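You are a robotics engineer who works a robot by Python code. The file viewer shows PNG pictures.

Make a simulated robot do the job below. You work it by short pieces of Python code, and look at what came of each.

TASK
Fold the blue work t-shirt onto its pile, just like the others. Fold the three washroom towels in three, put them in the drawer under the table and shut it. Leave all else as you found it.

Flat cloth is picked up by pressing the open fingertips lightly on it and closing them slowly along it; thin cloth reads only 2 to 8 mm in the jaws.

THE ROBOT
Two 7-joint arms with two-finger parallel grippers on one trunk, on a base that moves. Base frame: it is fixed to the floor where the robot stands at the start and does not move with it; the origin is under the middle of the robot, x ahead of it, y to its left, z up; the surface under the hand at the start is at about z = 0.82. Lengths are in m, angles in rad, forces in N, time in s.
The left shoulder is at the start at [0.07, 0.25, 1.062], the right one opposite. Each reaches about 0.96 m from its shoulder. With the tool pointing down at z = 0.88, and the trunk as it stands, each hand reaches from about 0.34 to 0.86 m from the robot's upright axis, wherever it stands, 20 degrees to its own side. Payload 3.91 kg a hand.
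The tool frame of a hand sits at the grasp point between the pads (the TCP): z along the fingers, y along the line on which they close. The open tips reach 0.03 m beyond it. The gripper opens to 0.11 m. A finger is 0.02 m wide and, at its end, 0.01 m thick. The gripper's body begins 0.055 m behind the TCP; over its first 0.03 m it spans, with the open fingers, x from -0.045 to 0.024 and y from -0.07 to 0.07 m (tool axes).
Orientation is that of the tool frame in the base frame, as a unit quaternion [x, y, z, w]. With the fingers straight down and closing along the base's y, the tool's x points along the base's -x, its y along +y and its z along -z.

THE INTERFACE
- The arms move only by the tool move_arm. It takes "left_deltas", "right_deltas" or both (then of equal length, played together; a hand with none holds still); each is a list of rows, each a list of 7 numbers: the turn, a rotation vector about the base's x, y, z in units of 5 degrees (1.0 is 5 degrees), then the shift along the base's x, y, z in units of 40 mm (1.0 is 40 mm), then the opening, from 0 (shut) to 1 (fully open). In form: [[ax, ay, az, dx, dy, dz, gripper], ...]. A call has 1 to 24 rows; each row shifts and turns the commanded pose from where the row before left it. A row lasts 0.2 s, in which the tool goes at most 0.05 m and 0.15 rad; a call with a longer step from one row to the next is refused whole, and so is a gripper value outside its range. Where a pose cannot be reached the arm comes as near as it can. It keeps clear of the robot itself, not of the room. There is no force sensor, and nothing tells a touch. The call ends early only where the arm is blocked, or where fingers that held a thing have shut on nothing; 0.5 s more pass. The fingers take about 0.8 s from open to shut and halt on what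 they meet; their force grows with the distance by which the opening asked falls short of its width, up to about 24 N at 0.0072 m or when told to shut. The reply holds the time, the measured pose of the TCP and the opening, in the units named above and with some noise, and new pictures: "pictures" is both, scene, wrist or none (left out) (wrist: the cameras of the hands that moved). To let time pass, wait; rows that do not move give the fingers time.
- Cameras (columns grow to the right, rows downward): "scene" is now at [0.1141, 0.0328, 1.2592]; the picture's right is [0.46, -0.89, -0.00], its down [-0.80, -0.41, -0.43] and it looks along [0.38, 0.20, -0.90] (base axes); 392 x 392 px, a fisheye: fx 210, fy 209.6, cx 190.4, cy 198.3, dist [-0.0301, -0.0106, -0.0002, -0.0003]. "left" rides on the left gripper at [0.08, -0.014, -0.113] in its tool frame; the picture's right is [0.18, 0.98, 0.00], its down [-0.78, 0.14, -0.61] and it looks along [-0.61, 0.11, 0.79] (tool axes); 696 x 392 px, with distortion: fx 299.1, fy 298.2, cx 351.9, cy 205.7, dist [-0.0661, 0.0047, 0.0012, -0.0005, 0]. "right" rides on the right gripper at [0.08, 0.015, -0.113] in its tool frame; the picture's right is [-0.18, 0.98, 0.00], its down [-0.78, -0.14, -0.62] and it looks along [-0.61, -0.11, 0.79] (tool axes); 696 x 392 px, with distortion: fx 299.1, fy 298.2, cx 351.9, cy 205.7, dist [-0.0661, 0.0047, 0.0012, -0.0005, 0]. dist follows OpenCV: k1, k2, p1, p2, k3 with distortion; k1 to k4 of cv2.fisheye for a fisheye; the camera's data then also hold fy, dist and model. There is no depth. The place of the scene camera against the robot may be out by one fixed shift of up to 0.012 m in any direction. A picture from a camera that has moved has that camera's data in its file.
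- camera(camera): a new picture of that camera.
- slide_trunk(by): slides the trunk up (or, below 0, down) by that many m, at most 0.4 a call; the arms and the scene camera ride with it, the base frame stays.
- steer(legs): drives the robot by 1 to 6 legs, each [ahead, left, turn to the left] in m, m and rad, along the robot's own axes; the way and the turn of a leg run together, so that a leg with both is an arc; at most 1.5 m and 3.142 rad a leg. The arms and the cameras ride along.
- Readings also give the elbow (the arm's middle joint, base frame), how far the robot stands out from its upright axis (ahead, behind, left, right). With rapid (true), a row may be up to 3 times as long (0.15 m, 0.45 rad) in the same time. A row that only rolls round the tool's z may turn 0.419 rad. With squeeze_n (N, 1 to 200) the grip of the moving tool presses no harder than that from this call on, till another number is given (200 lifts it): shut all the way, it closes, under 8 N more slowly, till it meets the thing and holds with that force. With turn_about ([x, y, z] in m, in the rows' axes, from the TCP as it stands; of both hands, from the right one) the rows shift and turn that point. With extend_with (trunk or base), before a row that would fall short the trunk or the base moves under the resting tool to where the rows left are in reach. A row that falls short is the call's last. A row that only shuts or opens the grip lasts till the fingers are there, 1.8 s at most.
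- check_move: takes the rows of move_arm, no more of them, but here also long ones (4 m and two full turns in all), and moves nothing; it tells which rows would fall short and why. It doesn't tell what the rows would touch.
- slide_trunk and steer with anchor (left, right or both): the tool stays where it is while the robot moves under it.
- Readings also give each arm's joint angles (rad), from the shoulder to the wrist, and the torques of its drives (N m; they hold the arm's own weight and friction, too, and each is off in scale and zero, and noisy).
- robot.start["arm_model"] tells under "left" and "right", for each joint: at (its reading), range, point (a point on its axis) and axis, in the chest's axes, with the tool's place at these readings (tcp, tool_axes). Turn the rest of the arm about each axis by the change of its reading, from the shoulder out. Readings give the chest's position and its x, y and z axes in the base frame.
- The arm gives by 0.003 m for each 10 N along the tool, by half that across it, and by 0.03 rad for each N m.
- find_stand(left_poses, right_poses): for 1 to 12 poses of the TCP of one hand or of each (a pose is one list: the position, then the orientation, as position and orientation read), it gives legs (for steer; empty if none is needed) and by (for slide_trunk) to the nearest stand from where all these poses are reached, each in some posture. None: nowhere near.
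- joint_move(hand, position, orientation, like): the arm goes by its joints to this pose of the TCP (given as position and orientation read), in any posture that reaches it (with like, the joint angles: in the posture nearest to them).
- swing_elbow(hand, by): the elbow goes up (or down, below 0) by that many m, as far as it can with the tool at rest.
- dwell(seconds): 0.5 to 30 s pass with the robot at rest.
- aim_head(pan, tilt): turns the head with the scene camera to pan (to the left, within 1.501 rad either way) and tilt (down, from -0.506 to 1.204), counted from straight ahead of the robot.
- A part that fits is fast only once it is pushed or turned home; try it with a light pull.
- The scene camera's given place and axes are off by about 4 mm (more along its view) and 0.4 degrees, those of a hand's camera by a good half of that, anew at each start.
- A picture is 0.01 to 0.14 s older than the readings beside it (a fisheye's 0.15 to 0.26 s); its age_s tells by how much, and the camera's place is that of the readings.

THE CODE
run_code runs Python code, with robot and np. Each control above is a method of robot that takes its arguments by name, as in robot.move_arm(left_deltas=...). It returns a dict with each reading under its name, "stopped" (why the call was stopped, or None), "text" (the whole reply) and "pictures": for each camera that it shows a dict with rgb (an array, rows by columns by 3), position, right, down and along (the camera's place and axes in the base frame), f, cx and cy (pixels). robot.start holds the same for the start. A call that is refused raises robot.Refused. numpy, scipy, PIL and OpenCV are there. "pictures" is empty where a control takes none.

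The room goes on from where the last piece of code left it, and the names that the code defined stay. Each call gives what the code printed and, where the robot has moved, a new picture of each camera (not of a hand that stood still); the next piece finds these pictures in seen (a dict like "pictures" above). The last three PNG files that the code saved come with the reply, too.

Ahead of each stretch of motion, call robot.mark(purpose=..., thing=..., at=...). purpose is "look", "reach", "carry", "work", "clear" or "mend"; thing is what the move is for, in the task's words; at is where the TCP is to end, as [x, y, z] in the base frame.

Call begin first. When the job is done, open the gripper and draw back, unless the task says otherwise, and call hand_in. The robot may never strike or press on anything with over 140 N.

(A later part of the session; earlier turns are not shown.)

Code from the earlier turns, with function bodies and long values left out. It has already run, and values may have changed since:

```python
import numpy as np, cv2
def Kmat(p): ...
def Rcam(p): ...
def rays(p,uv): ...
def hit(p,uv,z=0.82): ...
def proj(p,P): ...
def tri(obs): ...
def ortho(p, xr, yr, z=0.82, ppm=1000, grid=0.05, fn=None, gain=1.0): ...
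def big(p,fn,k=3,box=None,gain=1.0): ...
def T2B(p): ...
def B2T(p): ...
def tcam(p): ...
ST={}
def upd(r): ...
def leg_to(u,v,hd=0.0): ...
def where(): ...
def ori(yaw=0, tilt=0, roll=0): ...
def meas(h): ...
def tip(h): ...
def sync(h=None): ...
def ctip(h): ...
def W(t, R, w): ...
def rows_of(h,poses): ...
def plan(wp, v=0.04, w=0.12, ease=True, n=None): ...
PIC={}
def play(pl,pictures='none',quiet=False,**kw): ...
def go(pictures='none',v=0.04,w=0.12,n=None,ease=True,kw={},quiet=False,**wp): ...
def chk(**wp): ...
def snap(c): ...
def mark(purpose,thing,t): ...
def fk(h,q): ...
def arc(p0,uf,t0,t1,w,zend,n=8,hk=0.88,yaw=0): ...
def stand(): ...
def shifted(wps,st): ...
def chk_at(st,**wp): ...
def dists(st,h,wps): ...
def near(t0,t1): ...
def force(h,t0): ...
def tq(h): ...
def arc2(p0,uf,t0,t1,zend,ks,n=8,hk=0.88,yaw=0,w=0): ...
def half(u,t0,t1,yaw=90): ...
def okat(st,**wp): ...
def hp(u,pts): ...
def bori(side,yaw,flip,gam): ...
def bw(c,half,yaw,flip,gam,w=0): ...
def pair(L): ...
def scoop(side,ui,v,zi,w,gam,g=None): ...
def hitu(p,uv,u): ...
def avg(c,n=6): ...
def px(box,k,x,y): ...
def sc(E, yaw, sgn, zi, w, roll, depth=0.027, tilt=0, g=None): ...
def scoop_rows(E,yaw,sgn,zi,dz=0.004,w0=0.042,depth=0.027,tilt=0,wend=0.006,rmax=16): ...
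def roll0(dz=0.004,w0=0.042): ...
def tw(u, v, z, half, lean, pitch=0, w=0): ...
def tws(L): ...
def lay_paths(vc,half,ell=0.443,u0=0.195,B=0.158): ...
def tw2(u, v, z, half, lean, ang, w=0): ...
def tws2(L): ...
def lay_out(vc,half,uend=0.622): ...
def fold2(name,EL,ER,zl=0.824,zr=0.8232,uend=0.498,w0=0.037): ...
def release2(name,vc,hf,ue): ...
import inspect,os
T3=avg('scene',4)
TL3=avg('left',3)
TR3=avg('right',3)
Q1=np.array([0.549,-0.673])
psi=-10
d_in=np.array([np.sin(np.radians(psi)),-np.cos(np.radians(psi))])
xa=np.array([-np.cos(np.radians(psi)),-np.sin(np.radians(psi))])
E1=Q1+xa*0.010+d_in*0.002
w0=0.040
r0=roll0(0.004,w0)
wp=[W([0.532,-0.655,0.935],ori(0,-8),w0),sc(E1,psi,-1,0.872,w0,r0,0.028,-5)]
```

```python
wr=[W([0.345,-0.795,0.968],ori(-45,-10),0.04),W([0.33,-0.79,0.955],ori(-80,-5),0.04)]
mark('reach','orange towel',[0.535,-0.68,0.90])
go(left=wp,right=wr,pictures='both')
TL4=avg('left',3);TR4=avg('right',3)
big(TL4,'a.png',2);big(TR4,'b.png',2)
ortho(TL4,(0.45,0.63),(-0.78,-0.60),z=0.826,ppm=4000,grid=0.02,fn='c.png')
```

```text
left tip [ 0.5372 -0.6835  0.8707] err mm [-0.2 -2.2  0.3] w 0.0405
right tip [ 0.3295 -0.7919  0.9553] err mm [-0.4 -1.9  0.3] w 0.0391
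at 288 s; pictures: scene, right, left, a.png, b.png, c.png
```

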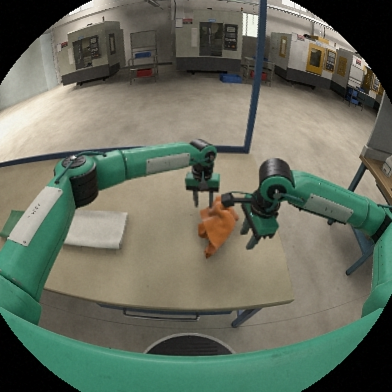

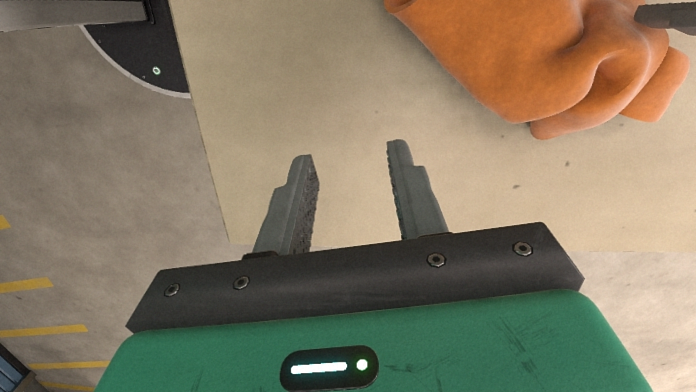

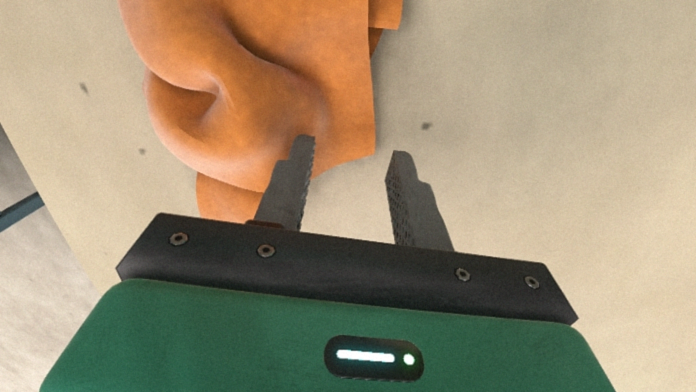

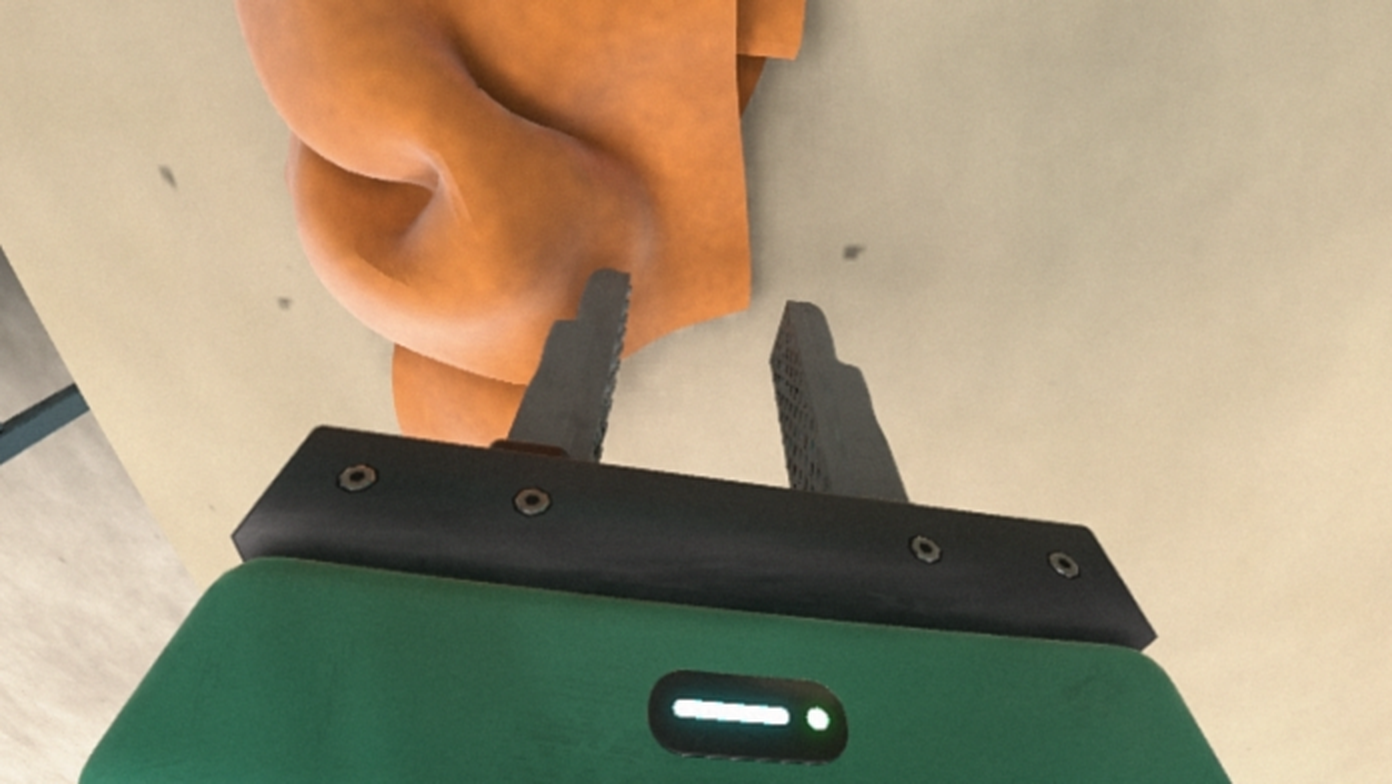

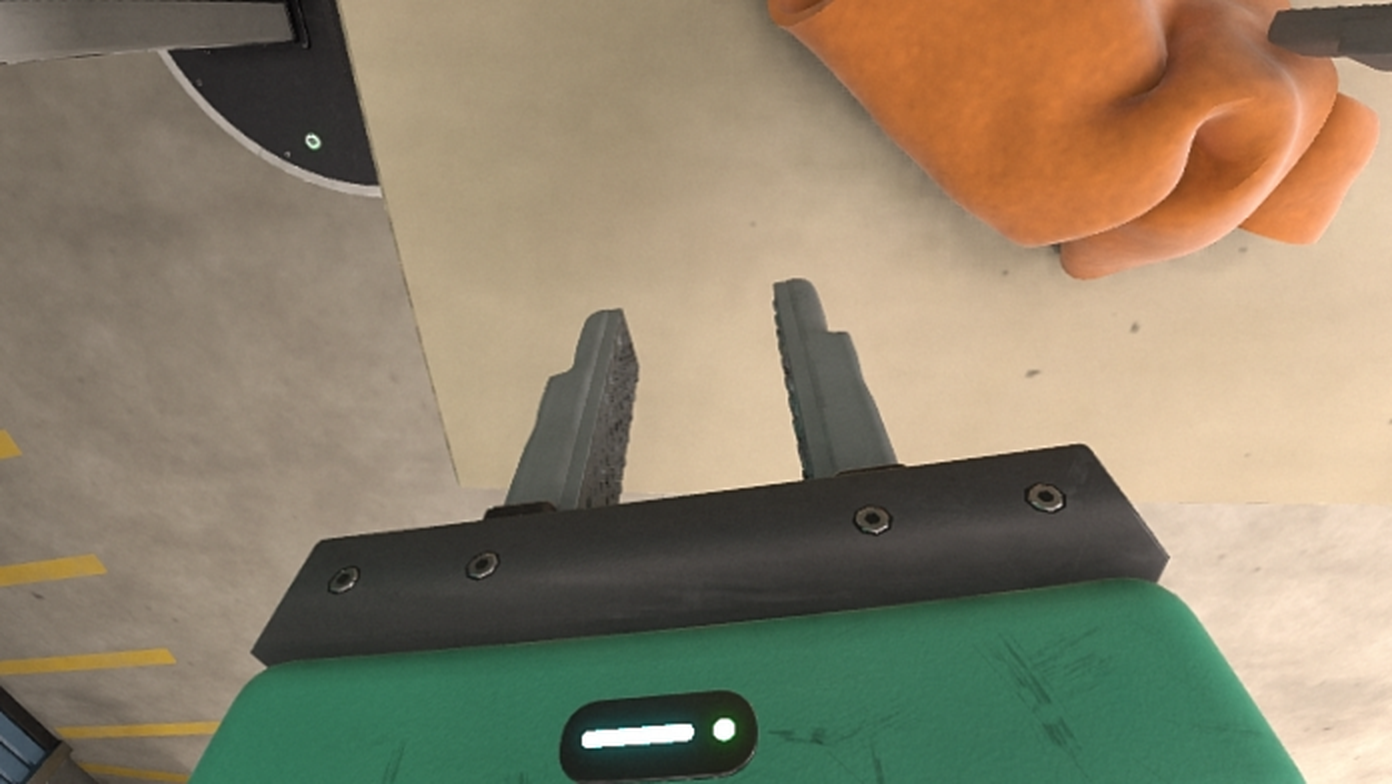

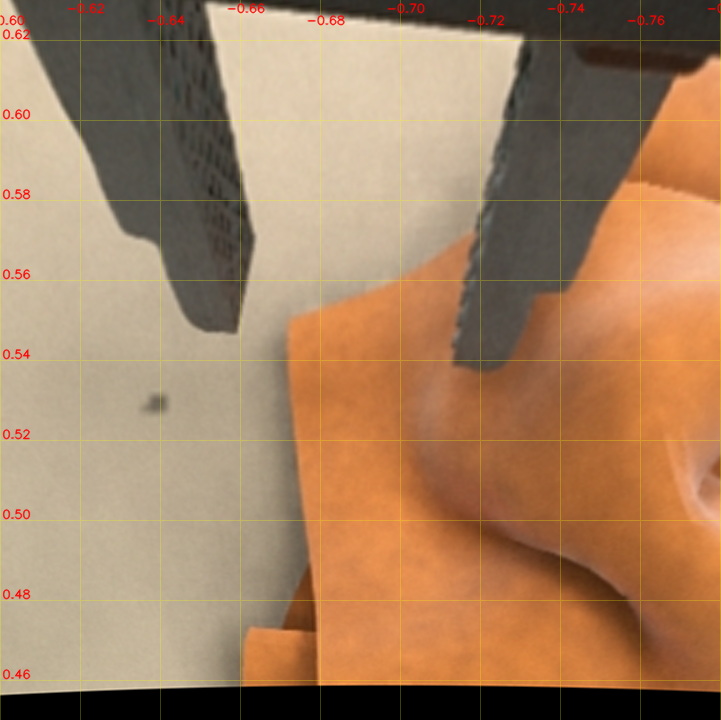

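```python
print(tri([(TL3,(249.5,112)),(TL4,(374.5,153.5))]))
E1=np.array([0.538,-0.6715]); zi=0.8245
t0=tq('left')
go(left=[sc(E1,psi,-1,0.84,w0,r0,0.028,-3),sc(E1,psi,-1,zi,w0,r0,0.028,-3)],v=0.016,pictures='wrist')
print('F',np.round(force('left',t0),1))
big(PIC['left'],'a.png',2)
```

```text
(array([ 0.54802569, -0.67170726,  0.8301195 ]), [0.00027242803648378216, 0.00027242803648392614])
left tip [ 0.5366 -0.6828  0.8315] err mm [-0.  -2.7  8.5] w 0.0398
F [-3.4  3.6 20.5]
at 289 s; pictures: scene, left, a.png
```

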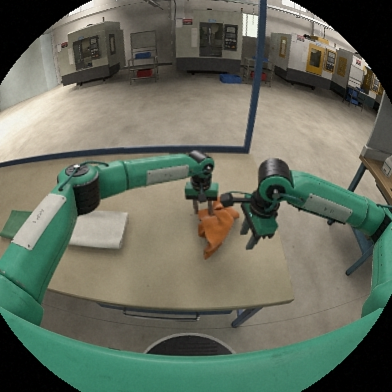

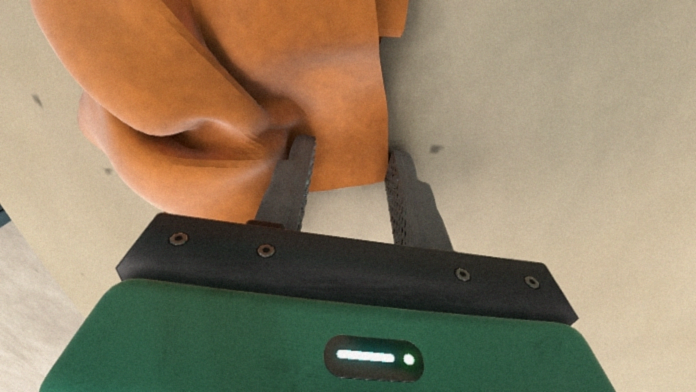

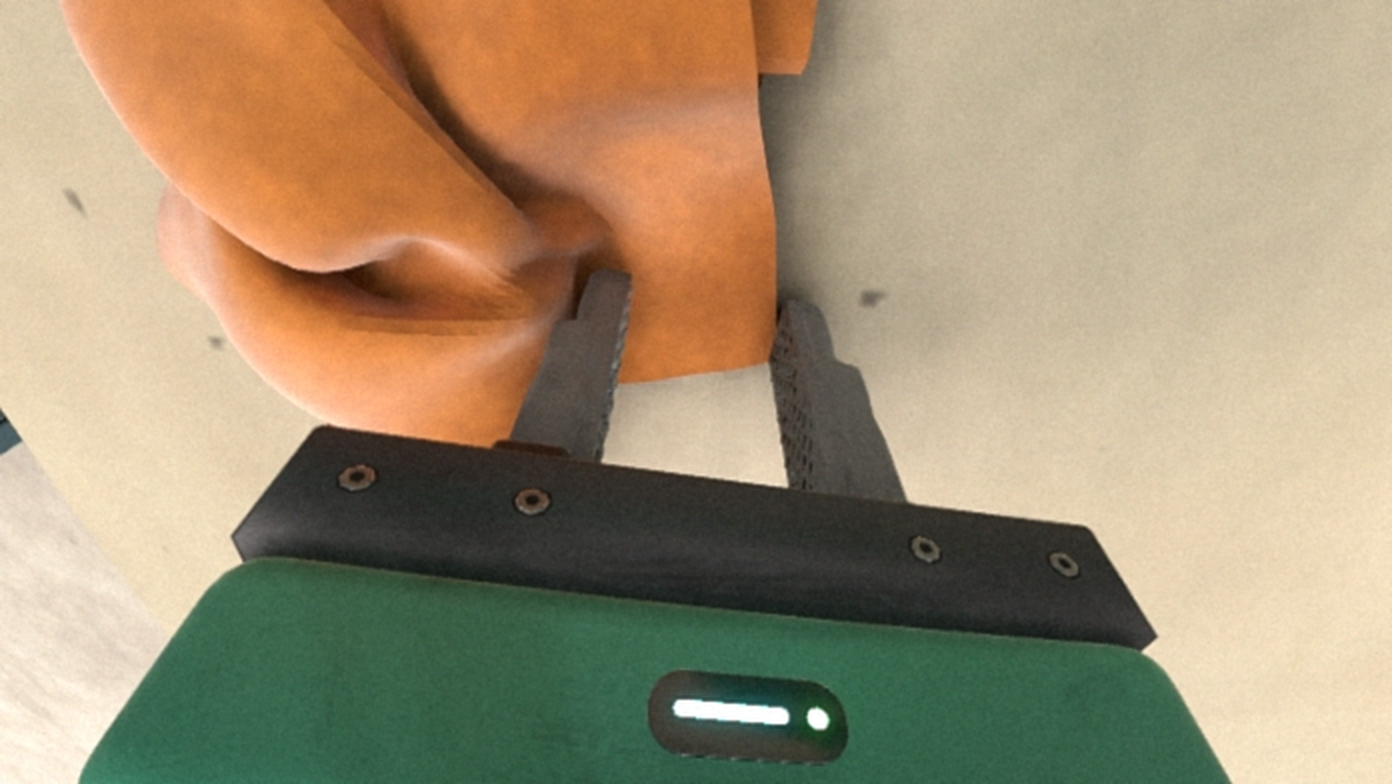

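```python
zi=0.831
mark('work','orange towel',[0.50,-0.60,0.99])
rows=[sc(E1+np.array([0,-0.001]),psi,-1,zi,w0,roll0(0.007,w0),0.028,-3)]+scoop_rows(E1+np.array([0,-0.001]),psi,-1,zi,dz=0.007,w0=w0,depth=0.028,tilt=-3,rmax=18)
play({'left':rows},pictures='wrist')
big(PIC['left'],'a.png',2)
```

```text
left tip [ 0.5335 -0.6994  0.83  ] err mm [-0.1 -2.1 -0.1] w 0.0
at 291 s; pictures: scene, left, a.png
```

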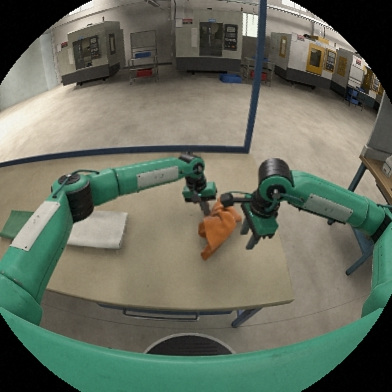

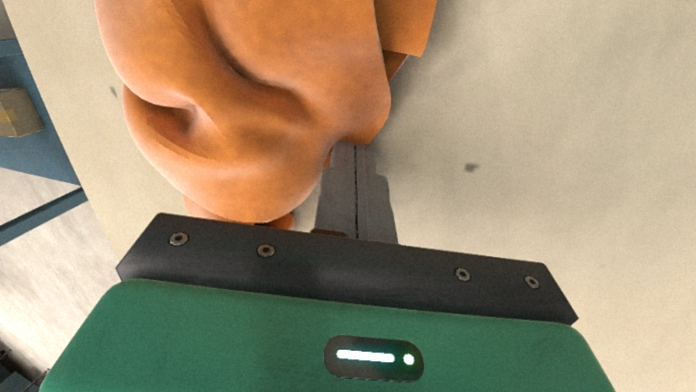

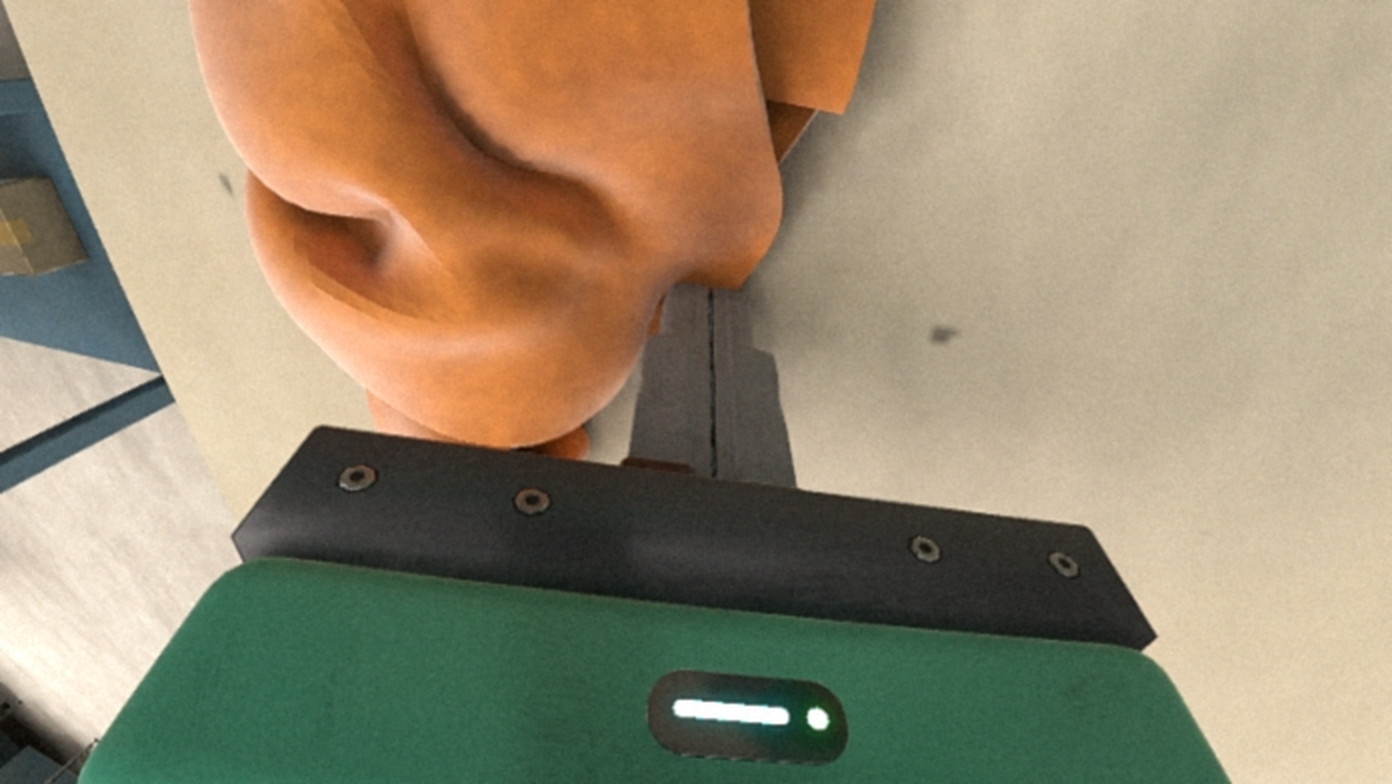

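```python
mark('mend','orange towel',[0.537,-0.683,0.90])
go(left=[W(ctip('left')+np.array([0,0.006,0.022]),ori(psi,-4,-10),0.012),sc(E1,psi,-1,0.872,w0,r0,0.028,-5)],v=0.025,pictures='wrist')
TL5=avg('left',3)
big(TL5,'a.png',2)
ortho(TL5,(0.45,0.63),(-0.78,-0.60),z=0.828,ppm=4000,grid=0.02,fn='c.png')
```

```text
left tip [ 0.5357 -0.6814  0.8704] err mm [-0.9 -2.   0. ] w 0.04
at 293 s; pictures: scene, left, a.png, c.png
```

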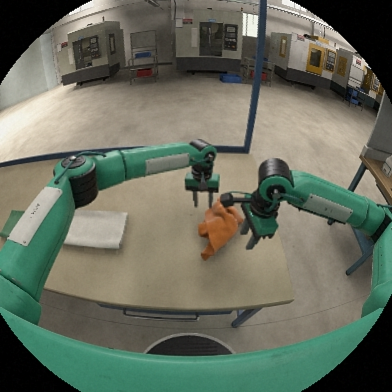

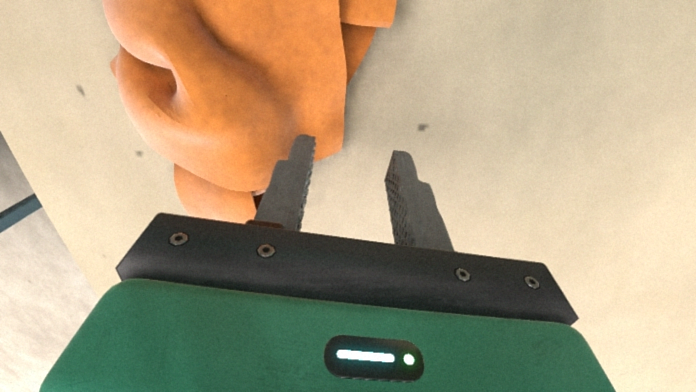

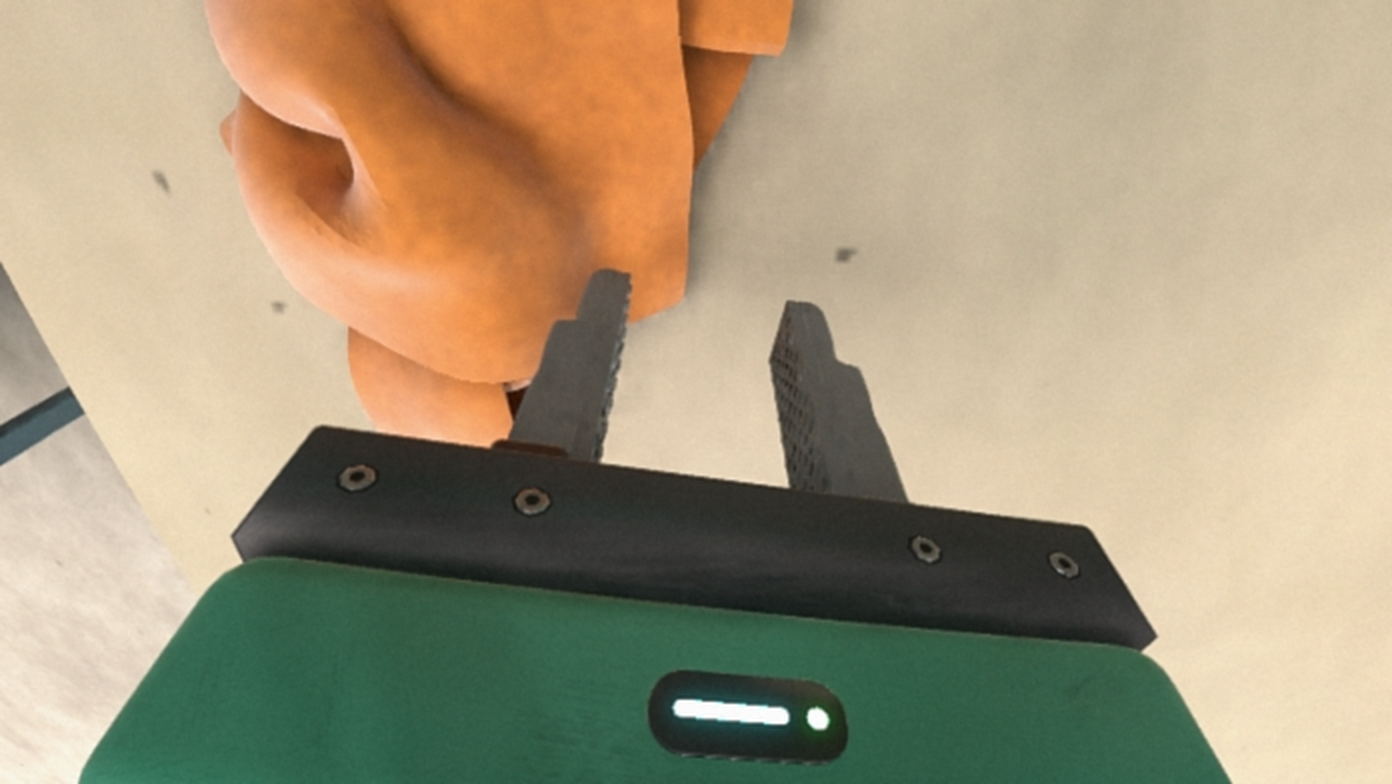

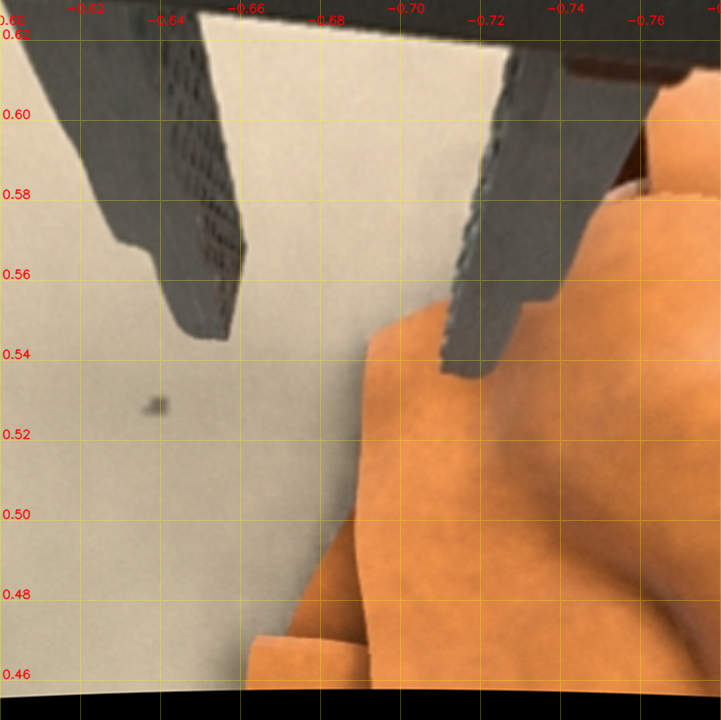

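```python
psi=-18
Q1=np.array([0.5455,-0.692])
d_in=np.array([np.sin(np.radians(psi)),-np.cos(np.radians(psi))]); xa=np.array([-np.cos(np.radians(psi)),-np.sin(np.radians(psi))])
E1=Q1+xa*0.005+np.array([0,0.002]); w0=0.036; dep=0.026
mark('reach','orange towel',[0.537,-0.697,0.855])
t0=tq('left')
go(left=[sc(E1,psi,-1,0.85,w0,roll0(0.007,w0),dep,-3),sc(E1,psi,-1,0.8275,w0,roll0(0.007,w0),dep,-3)],v=0.016,pictures='wrist')
print('F',np.round(force('left',t0),1))
big(PIC['left'],'a.png',4,box=(220,40,520,260))
```

```text
left tip [ 0.5385 -0.699   0.8312] err mm [ 0.4 -2.5  6.4] w 0.0364
F [ 1.4 -0.5 12.1]
at 294 s; pictures: scene, left, a.png
```

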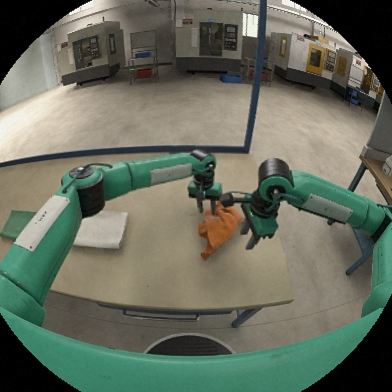

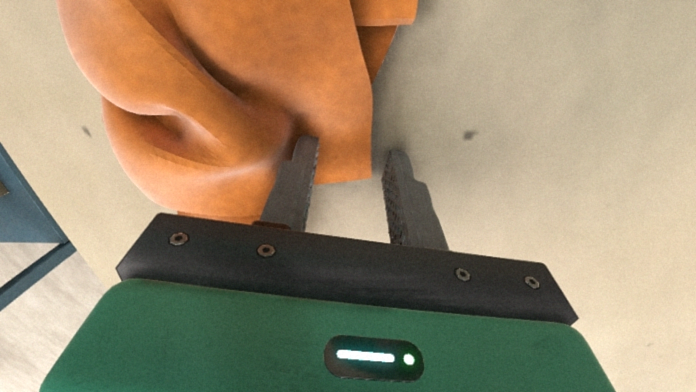

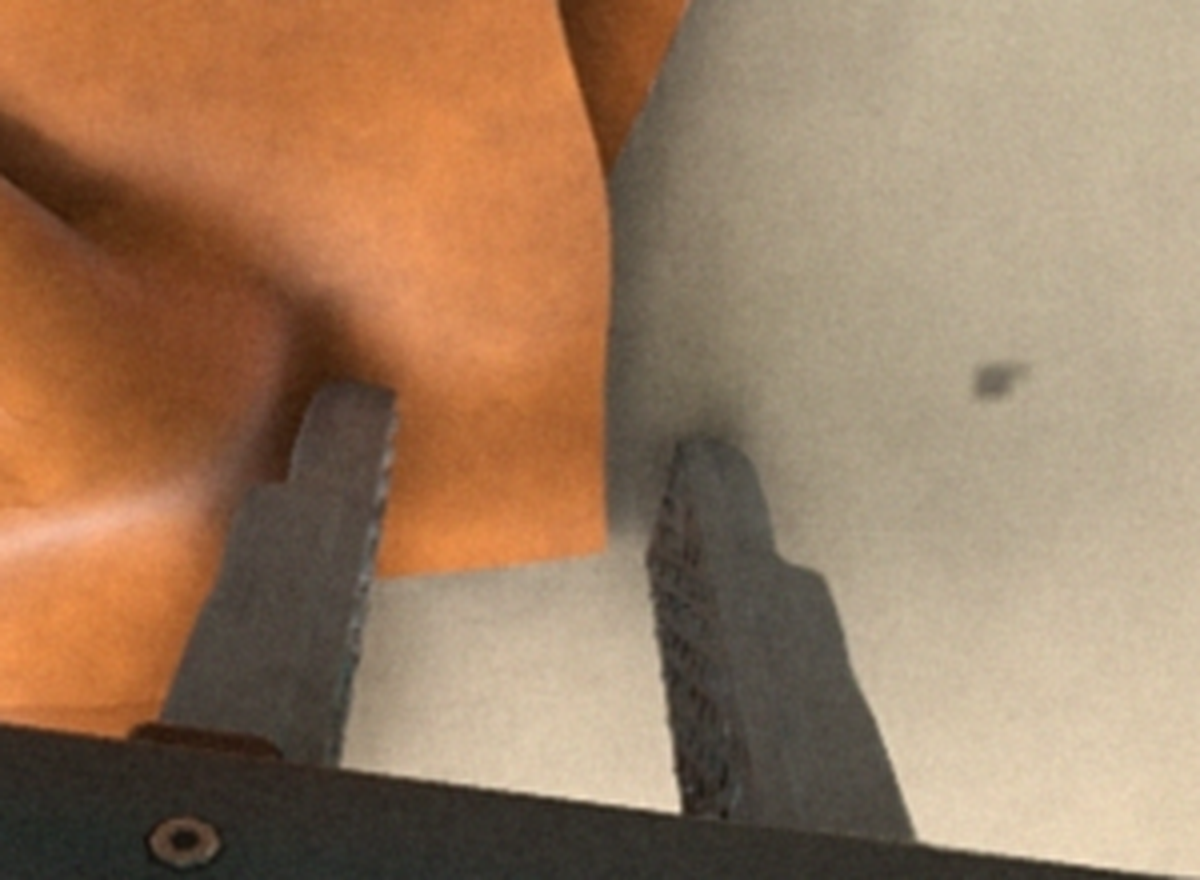

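```python
TL6=avg('left',3)
def spot(p,c,r=7):
    g=p['rgb'].astype(float).mean(2); x0,y0=int(round(c[0])),int(round(c[1])); a=g[y0-r:y0+r+1,x0-r:x0+r+1]
    wgt=np.clip(np.median(a)-a-6,0,None); ys,xs=np.mgrid[y0-r:y0+r+1,x0-r:x0+r+1]
    return (float((wgt*xs).sum()/wgt.sum()),float((wgt*ys).sum()/wgt.sum()))
o=[(TL3,spot(TL3,(287,110))),(TL4,spot(TL4,(426,126))),(TL5,spot(TL5,(422,127))),(TL6,spot(TL6,(469,135),9))]
print([x[1] for x in o]); print(tri(o)); print(tri([o[0],o[3]])); print(tri([o[1],o[3]]))
p,R=meas('left'); t=tip('left'); y=R.apply([0,1,0]); wv=ST['left_grip_width']
print('outer',np.round(t+y*wv/2,4),np.round(t+y*(wv/2+0.01),4),'inner',np.round(t-y*wv/2,4)); where()
for z in (0.825,0.83,0.835,0.84): print(np.round(hit(TL6,(371.5,177.5),z),4))
```

```text
[(286.8175291654203, 110.6775351480706), (425.54606205250593, 125.67064439140812), (421.7956226415095, 126.95245283018872), (468.2687346764738, 134.81974203176634)]
(array([ 0.52817766, -0.63966768,  0.82917485]), [0.0005103907479665899, 8.68793823284679e-05, 0.000201519998174978, 0.00031946316788514565])
(array([ 0.52841892, -0.63969854,  0.82863899]), [0.00042492764231995755, 0.00042492764232005236])
(array([ 0.53605422, -0.63514208,  0.80530434]), [0.0007150877158157115, 0.00071508771581564])
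outer [ 0.5441 -0.6819  0.8283] [ 0.5471 -0.6725  0.8267] inner [ 0.533  -0.7161  0.8341]
base T [-0.128 -0.628] 0.004 chest z 1.2232 t 294.2
left [ 0.5415 -0.6949  0.8608] w 0.0364 z [-0.1  -0.14 -0.99] y [ 0.31  0.94 -0.16] q [ 1.36  0.02 -1.71  0.95 -1.49  1.28 -2.56] elb [ 0.33 -0.39  1.14]
right [ 0.328  -0.794   0.9856] w 0.0391 z [-0.02  0.09 -1.  ] y [ 0.99  0.17 -0.  ] q [ 1.21  0.82 -1.29  2.17 -1.73  1.64 -0.43] elb [ 0.21 -1.16  1.13]
[[ 0.5517 -0.6912  0.825 ]]
[[ 0.5491 -0.6905  0.83  ]]
[[ 0.5465 -0.6898  0.835 ]]
[[ 0.5439 -0.689   0.84  ]]
at 294 s; pictures: none, as the robot has not moved
```

```python
zi=0.8272
mark('work','orange towel',[0.535,-0.712,0.858])
E1b=E1+np.array([-0.003,0.0005])
rows=[sc(E1b,psi,-1,zi,w0,roll0(0.003,w0),dep,-3)]*2+scoop_rows(E1b,psi,-1,zi,dz=0.0035,w0=w0,depth=dep,tilt=-3)
play({'left':rows},pictures='wrist')
big(PIC['left'],'a.png',4,box=(220,40,520,260))
```

```text
left tip [ 0.5324 -0.7106  0.8326] err mm [ 1.5 -0.5  6. ] w 0.0036
at 296 s; pictures: scene, left, a.png
```

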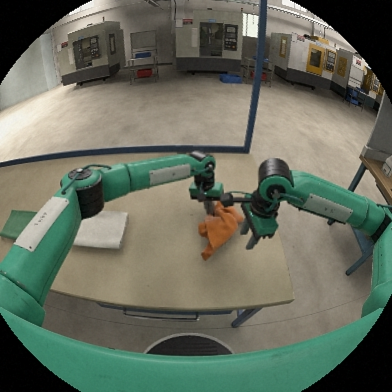

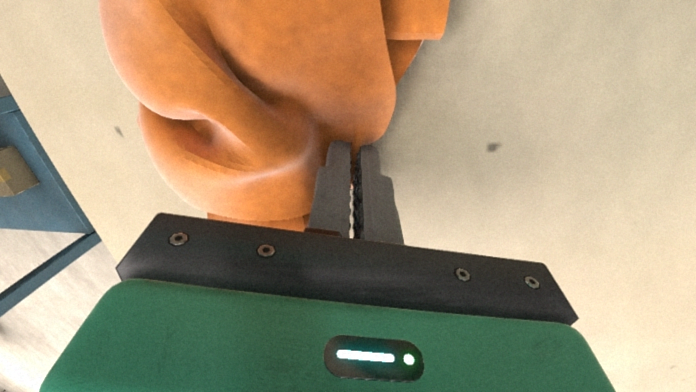

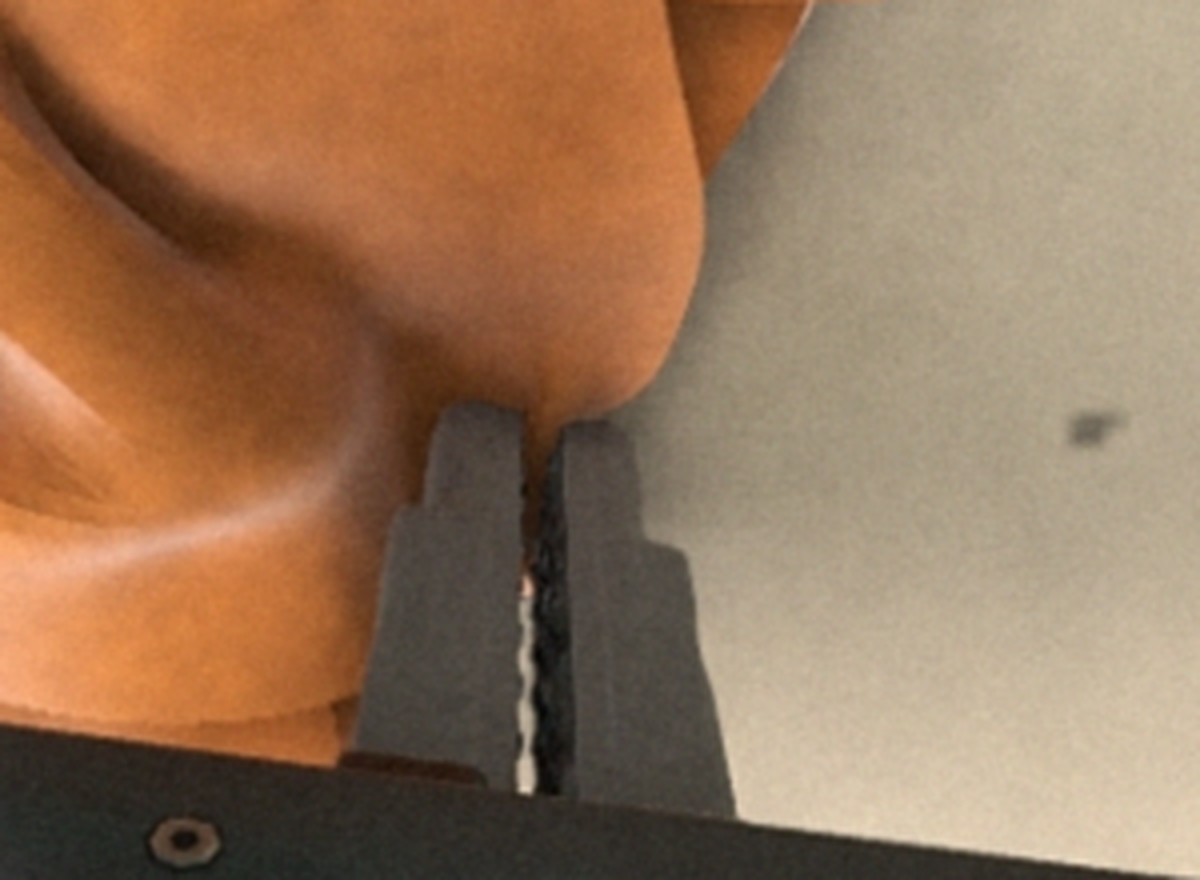

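```python
mark('work','orange towel',[0.45,-0.51,1.02])
wl=[W([0.532,-0.70,0.87],ori(-10,-5,-8),0),W([0.505,-0.62,0.95],ori(25,-12),0),W([0.455,-0.52,0.99],ori(60,-20),0)]
go(left=wl,v=0.032,pictures='both')
T7=avg('scene',4);TL7=avg('left',3);TR7=avg('right',3)
big(T7,'a.png',7,box=(130,150,280,290),gain=1.2);big(TL7,'b.png',2);big(TR7,'c.png',2)
```

```text
left tip [ 0.4551 -0.5211  0.9906] err mm [ 0.2 -1.2  0.6] w 0.0034
at 300 s; pictures: scene, left, a.png, b.png, c.png
```

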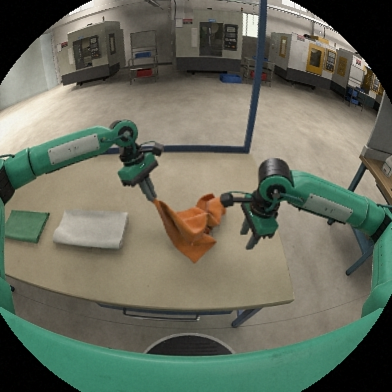

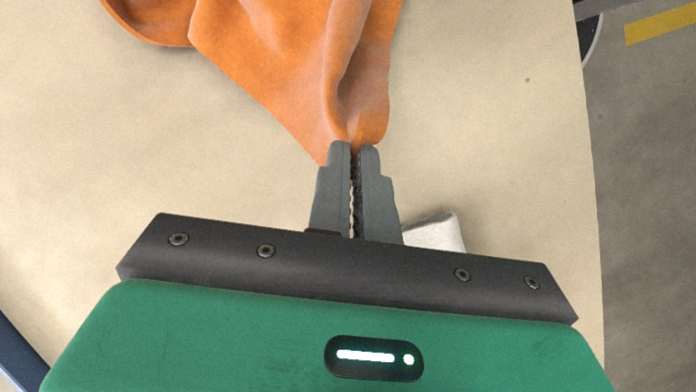

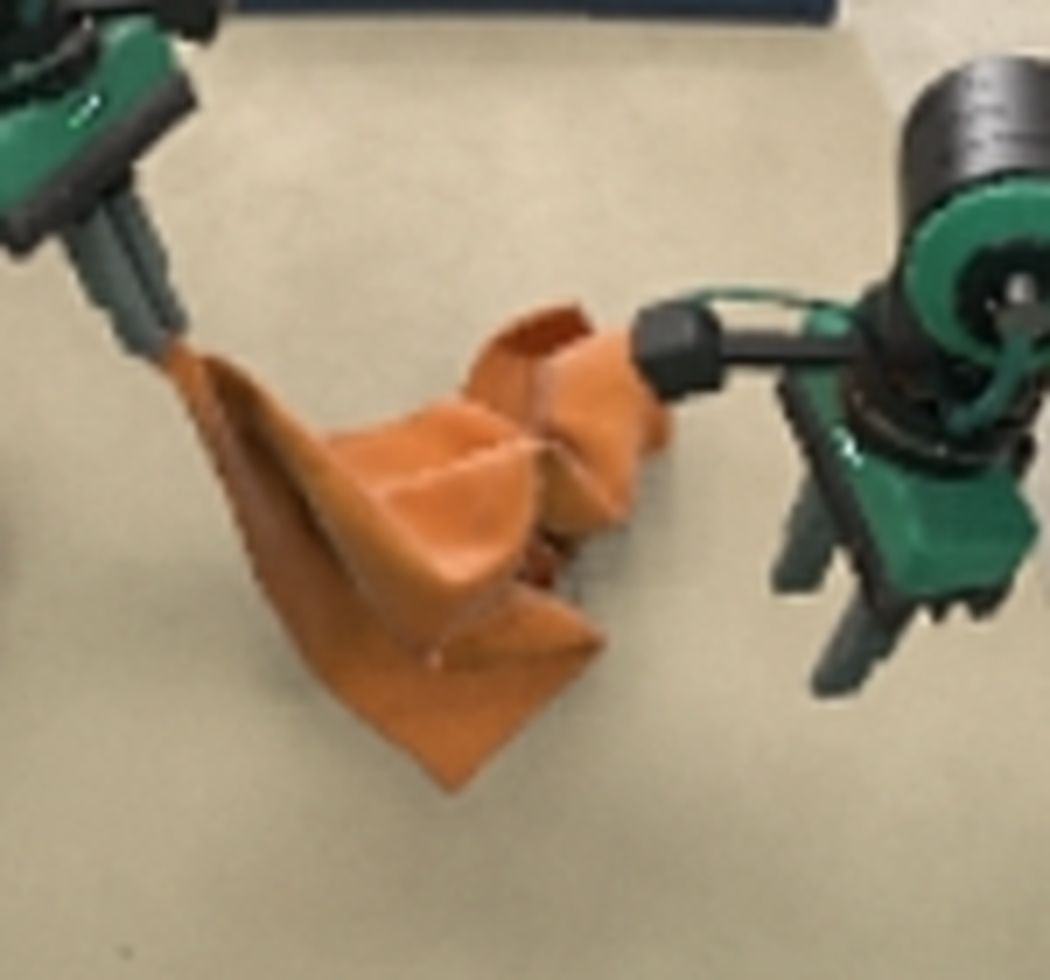

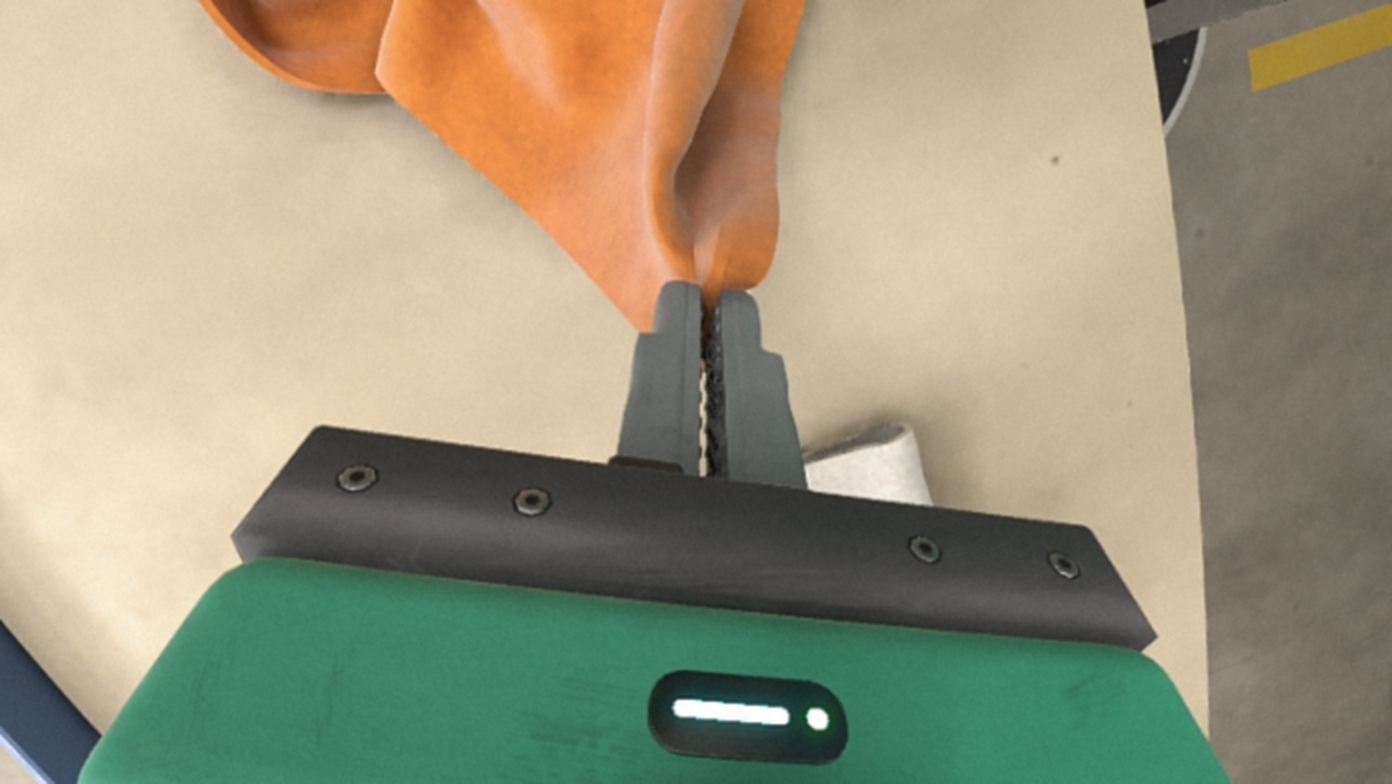

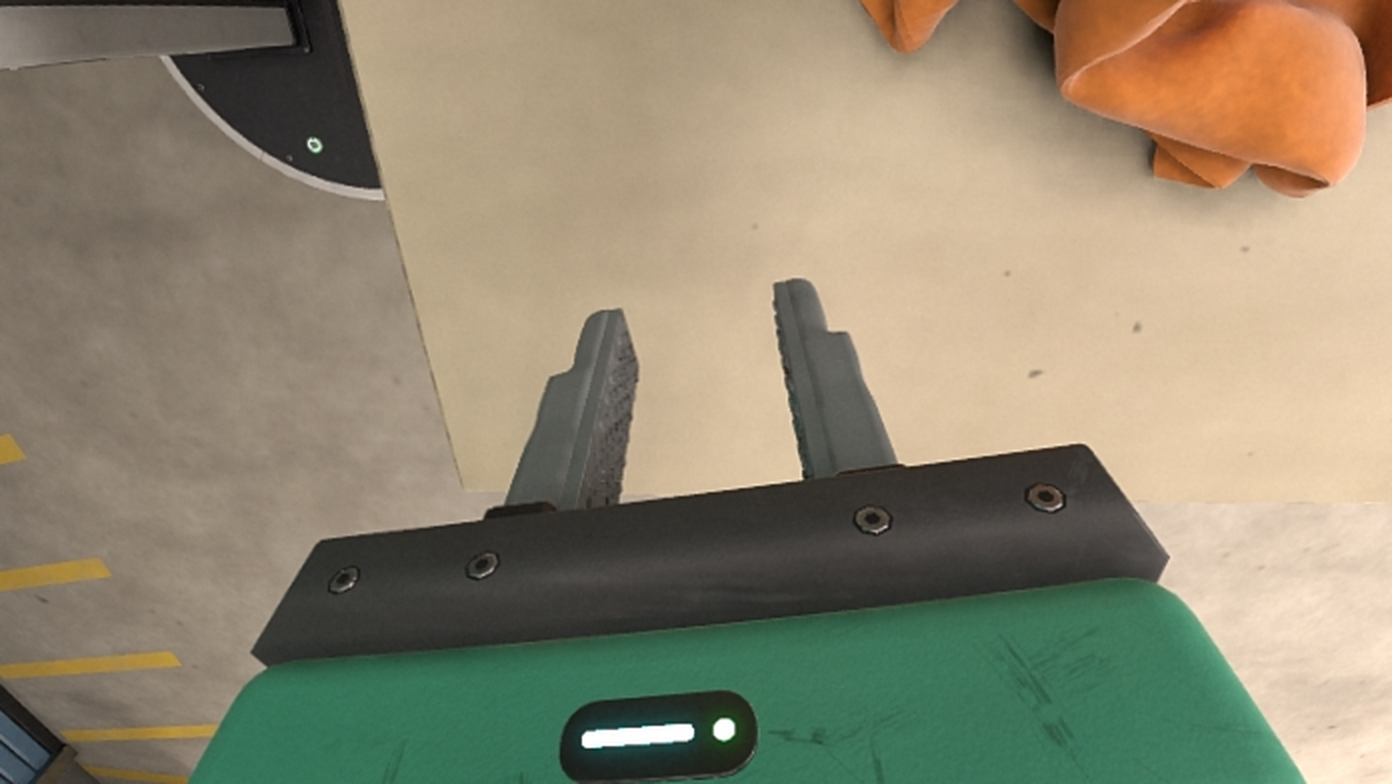

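```python
off=np.array([0.005,-0.009,0])
C=hit(T7,(194.3,263.4),0.825)[0]+off; M=hit(T7,(175.7,247),0.83)[0]+off; N=hit(T7,(216.3,241.5),0.835)[0]+off
print(np.round(C,3),np.round(M,3),np.round(N,3),np.linalg.norm(C-M)+np.linalg.norm(M-tip('left')),np.linalg.norm(C-tip('left')))
ortho(T7,(0.25,0.65),(-0.85,-0.45),z=0.825,ppm=2000,fn='a.png',gain=1.2)
where()
```

```text
[ 0.325 -0.65   0.825] [ 0.385 -0.588  0.83 ] [ 0.404 -0.726  0.835] 0.2741797733896351 0.24693241106950267
base T [-0.128 -0.628] 0.004 chest z 1.2226 t 299.6
left [ 0.4604 -0.5123  1.0188] w 0.0034 z [-0.18 -0.3  -0.94] y [-0.86  0.5   0.  ] q [ 1.6   0.64 -1.66  1.64 -1.24  1.34 -1.15] elb [ 0.27 -0.16  1.23]
right [ 0.329  -0.7936  0.9853] w 0.0391 z [-0.02  0.09 -1.  ] y [ 0.99  0.17 -0.  ] q [ 1.21  0.82 -1.29  2.17 -1.73  1.64 -0.43] elb [ 0.21 -1.16  1.13]
at 300 s; pictures: a.png
```

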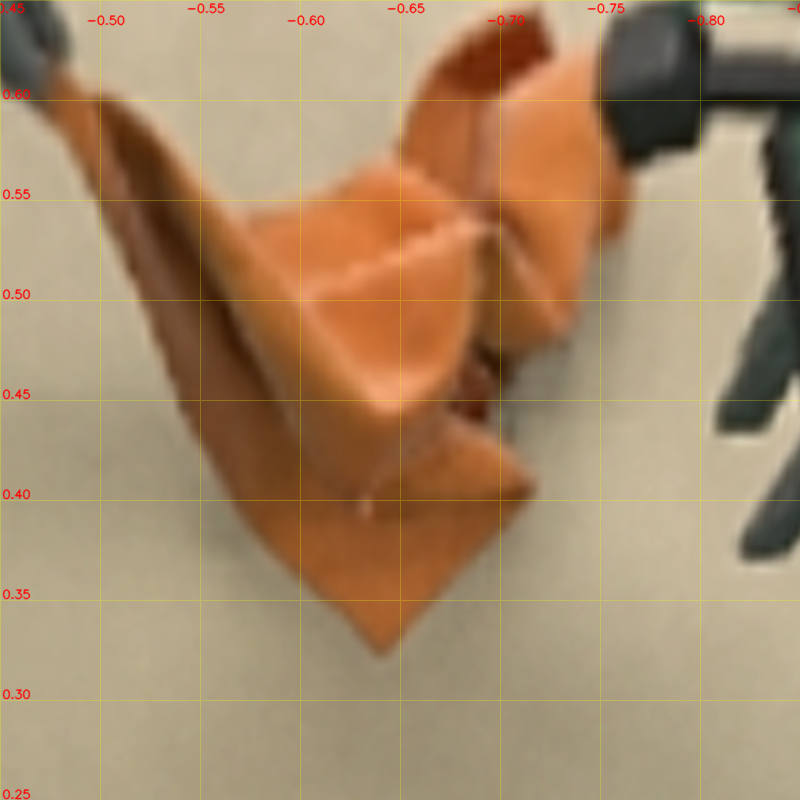

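```python
def axes(psi,sgn):
    a=np.radians(psi); return np.array([-np.cos(a),-np.sin(a)]),sgn*np.array([-np.sin(a),np.cos(a)])
pr=-120; xa,d_in=axes(pr,1); E2=C[:2]+xa*0.011+d_in*0.002; w0=0.037; r0=roll0(0.004,w0)
wr=[W([0.325,-0.71,0.915],ori(-103,-4),w0),sc(E2,pr,1,0.86,w0,r0,0.029,-4)]
chk(right=wr+[sc(E2,pr,1,0.824,w0,r0,0.029,-3)])
mark('reach','orange towel',[0.34,-0.645,0.89])
go(right=wr,pictures='both')
TR8=avg('right',3); big(TR8,'a.png',2)
ortho(TR8,(0.26,0.42),(-0.73,-0.57),z=0.826,ppm=4500,grid=0.02,fn='c.png'); print(E2)
```

```text
every row is in reach
right tip [ 0.3411 -0.6486  0.8591] err mm [-0.6 -1.6  0.7] w 0.036
[ 0.33252425 -0.64184891]
at 303 s; pictures: scene, right, a.png, c.png
```

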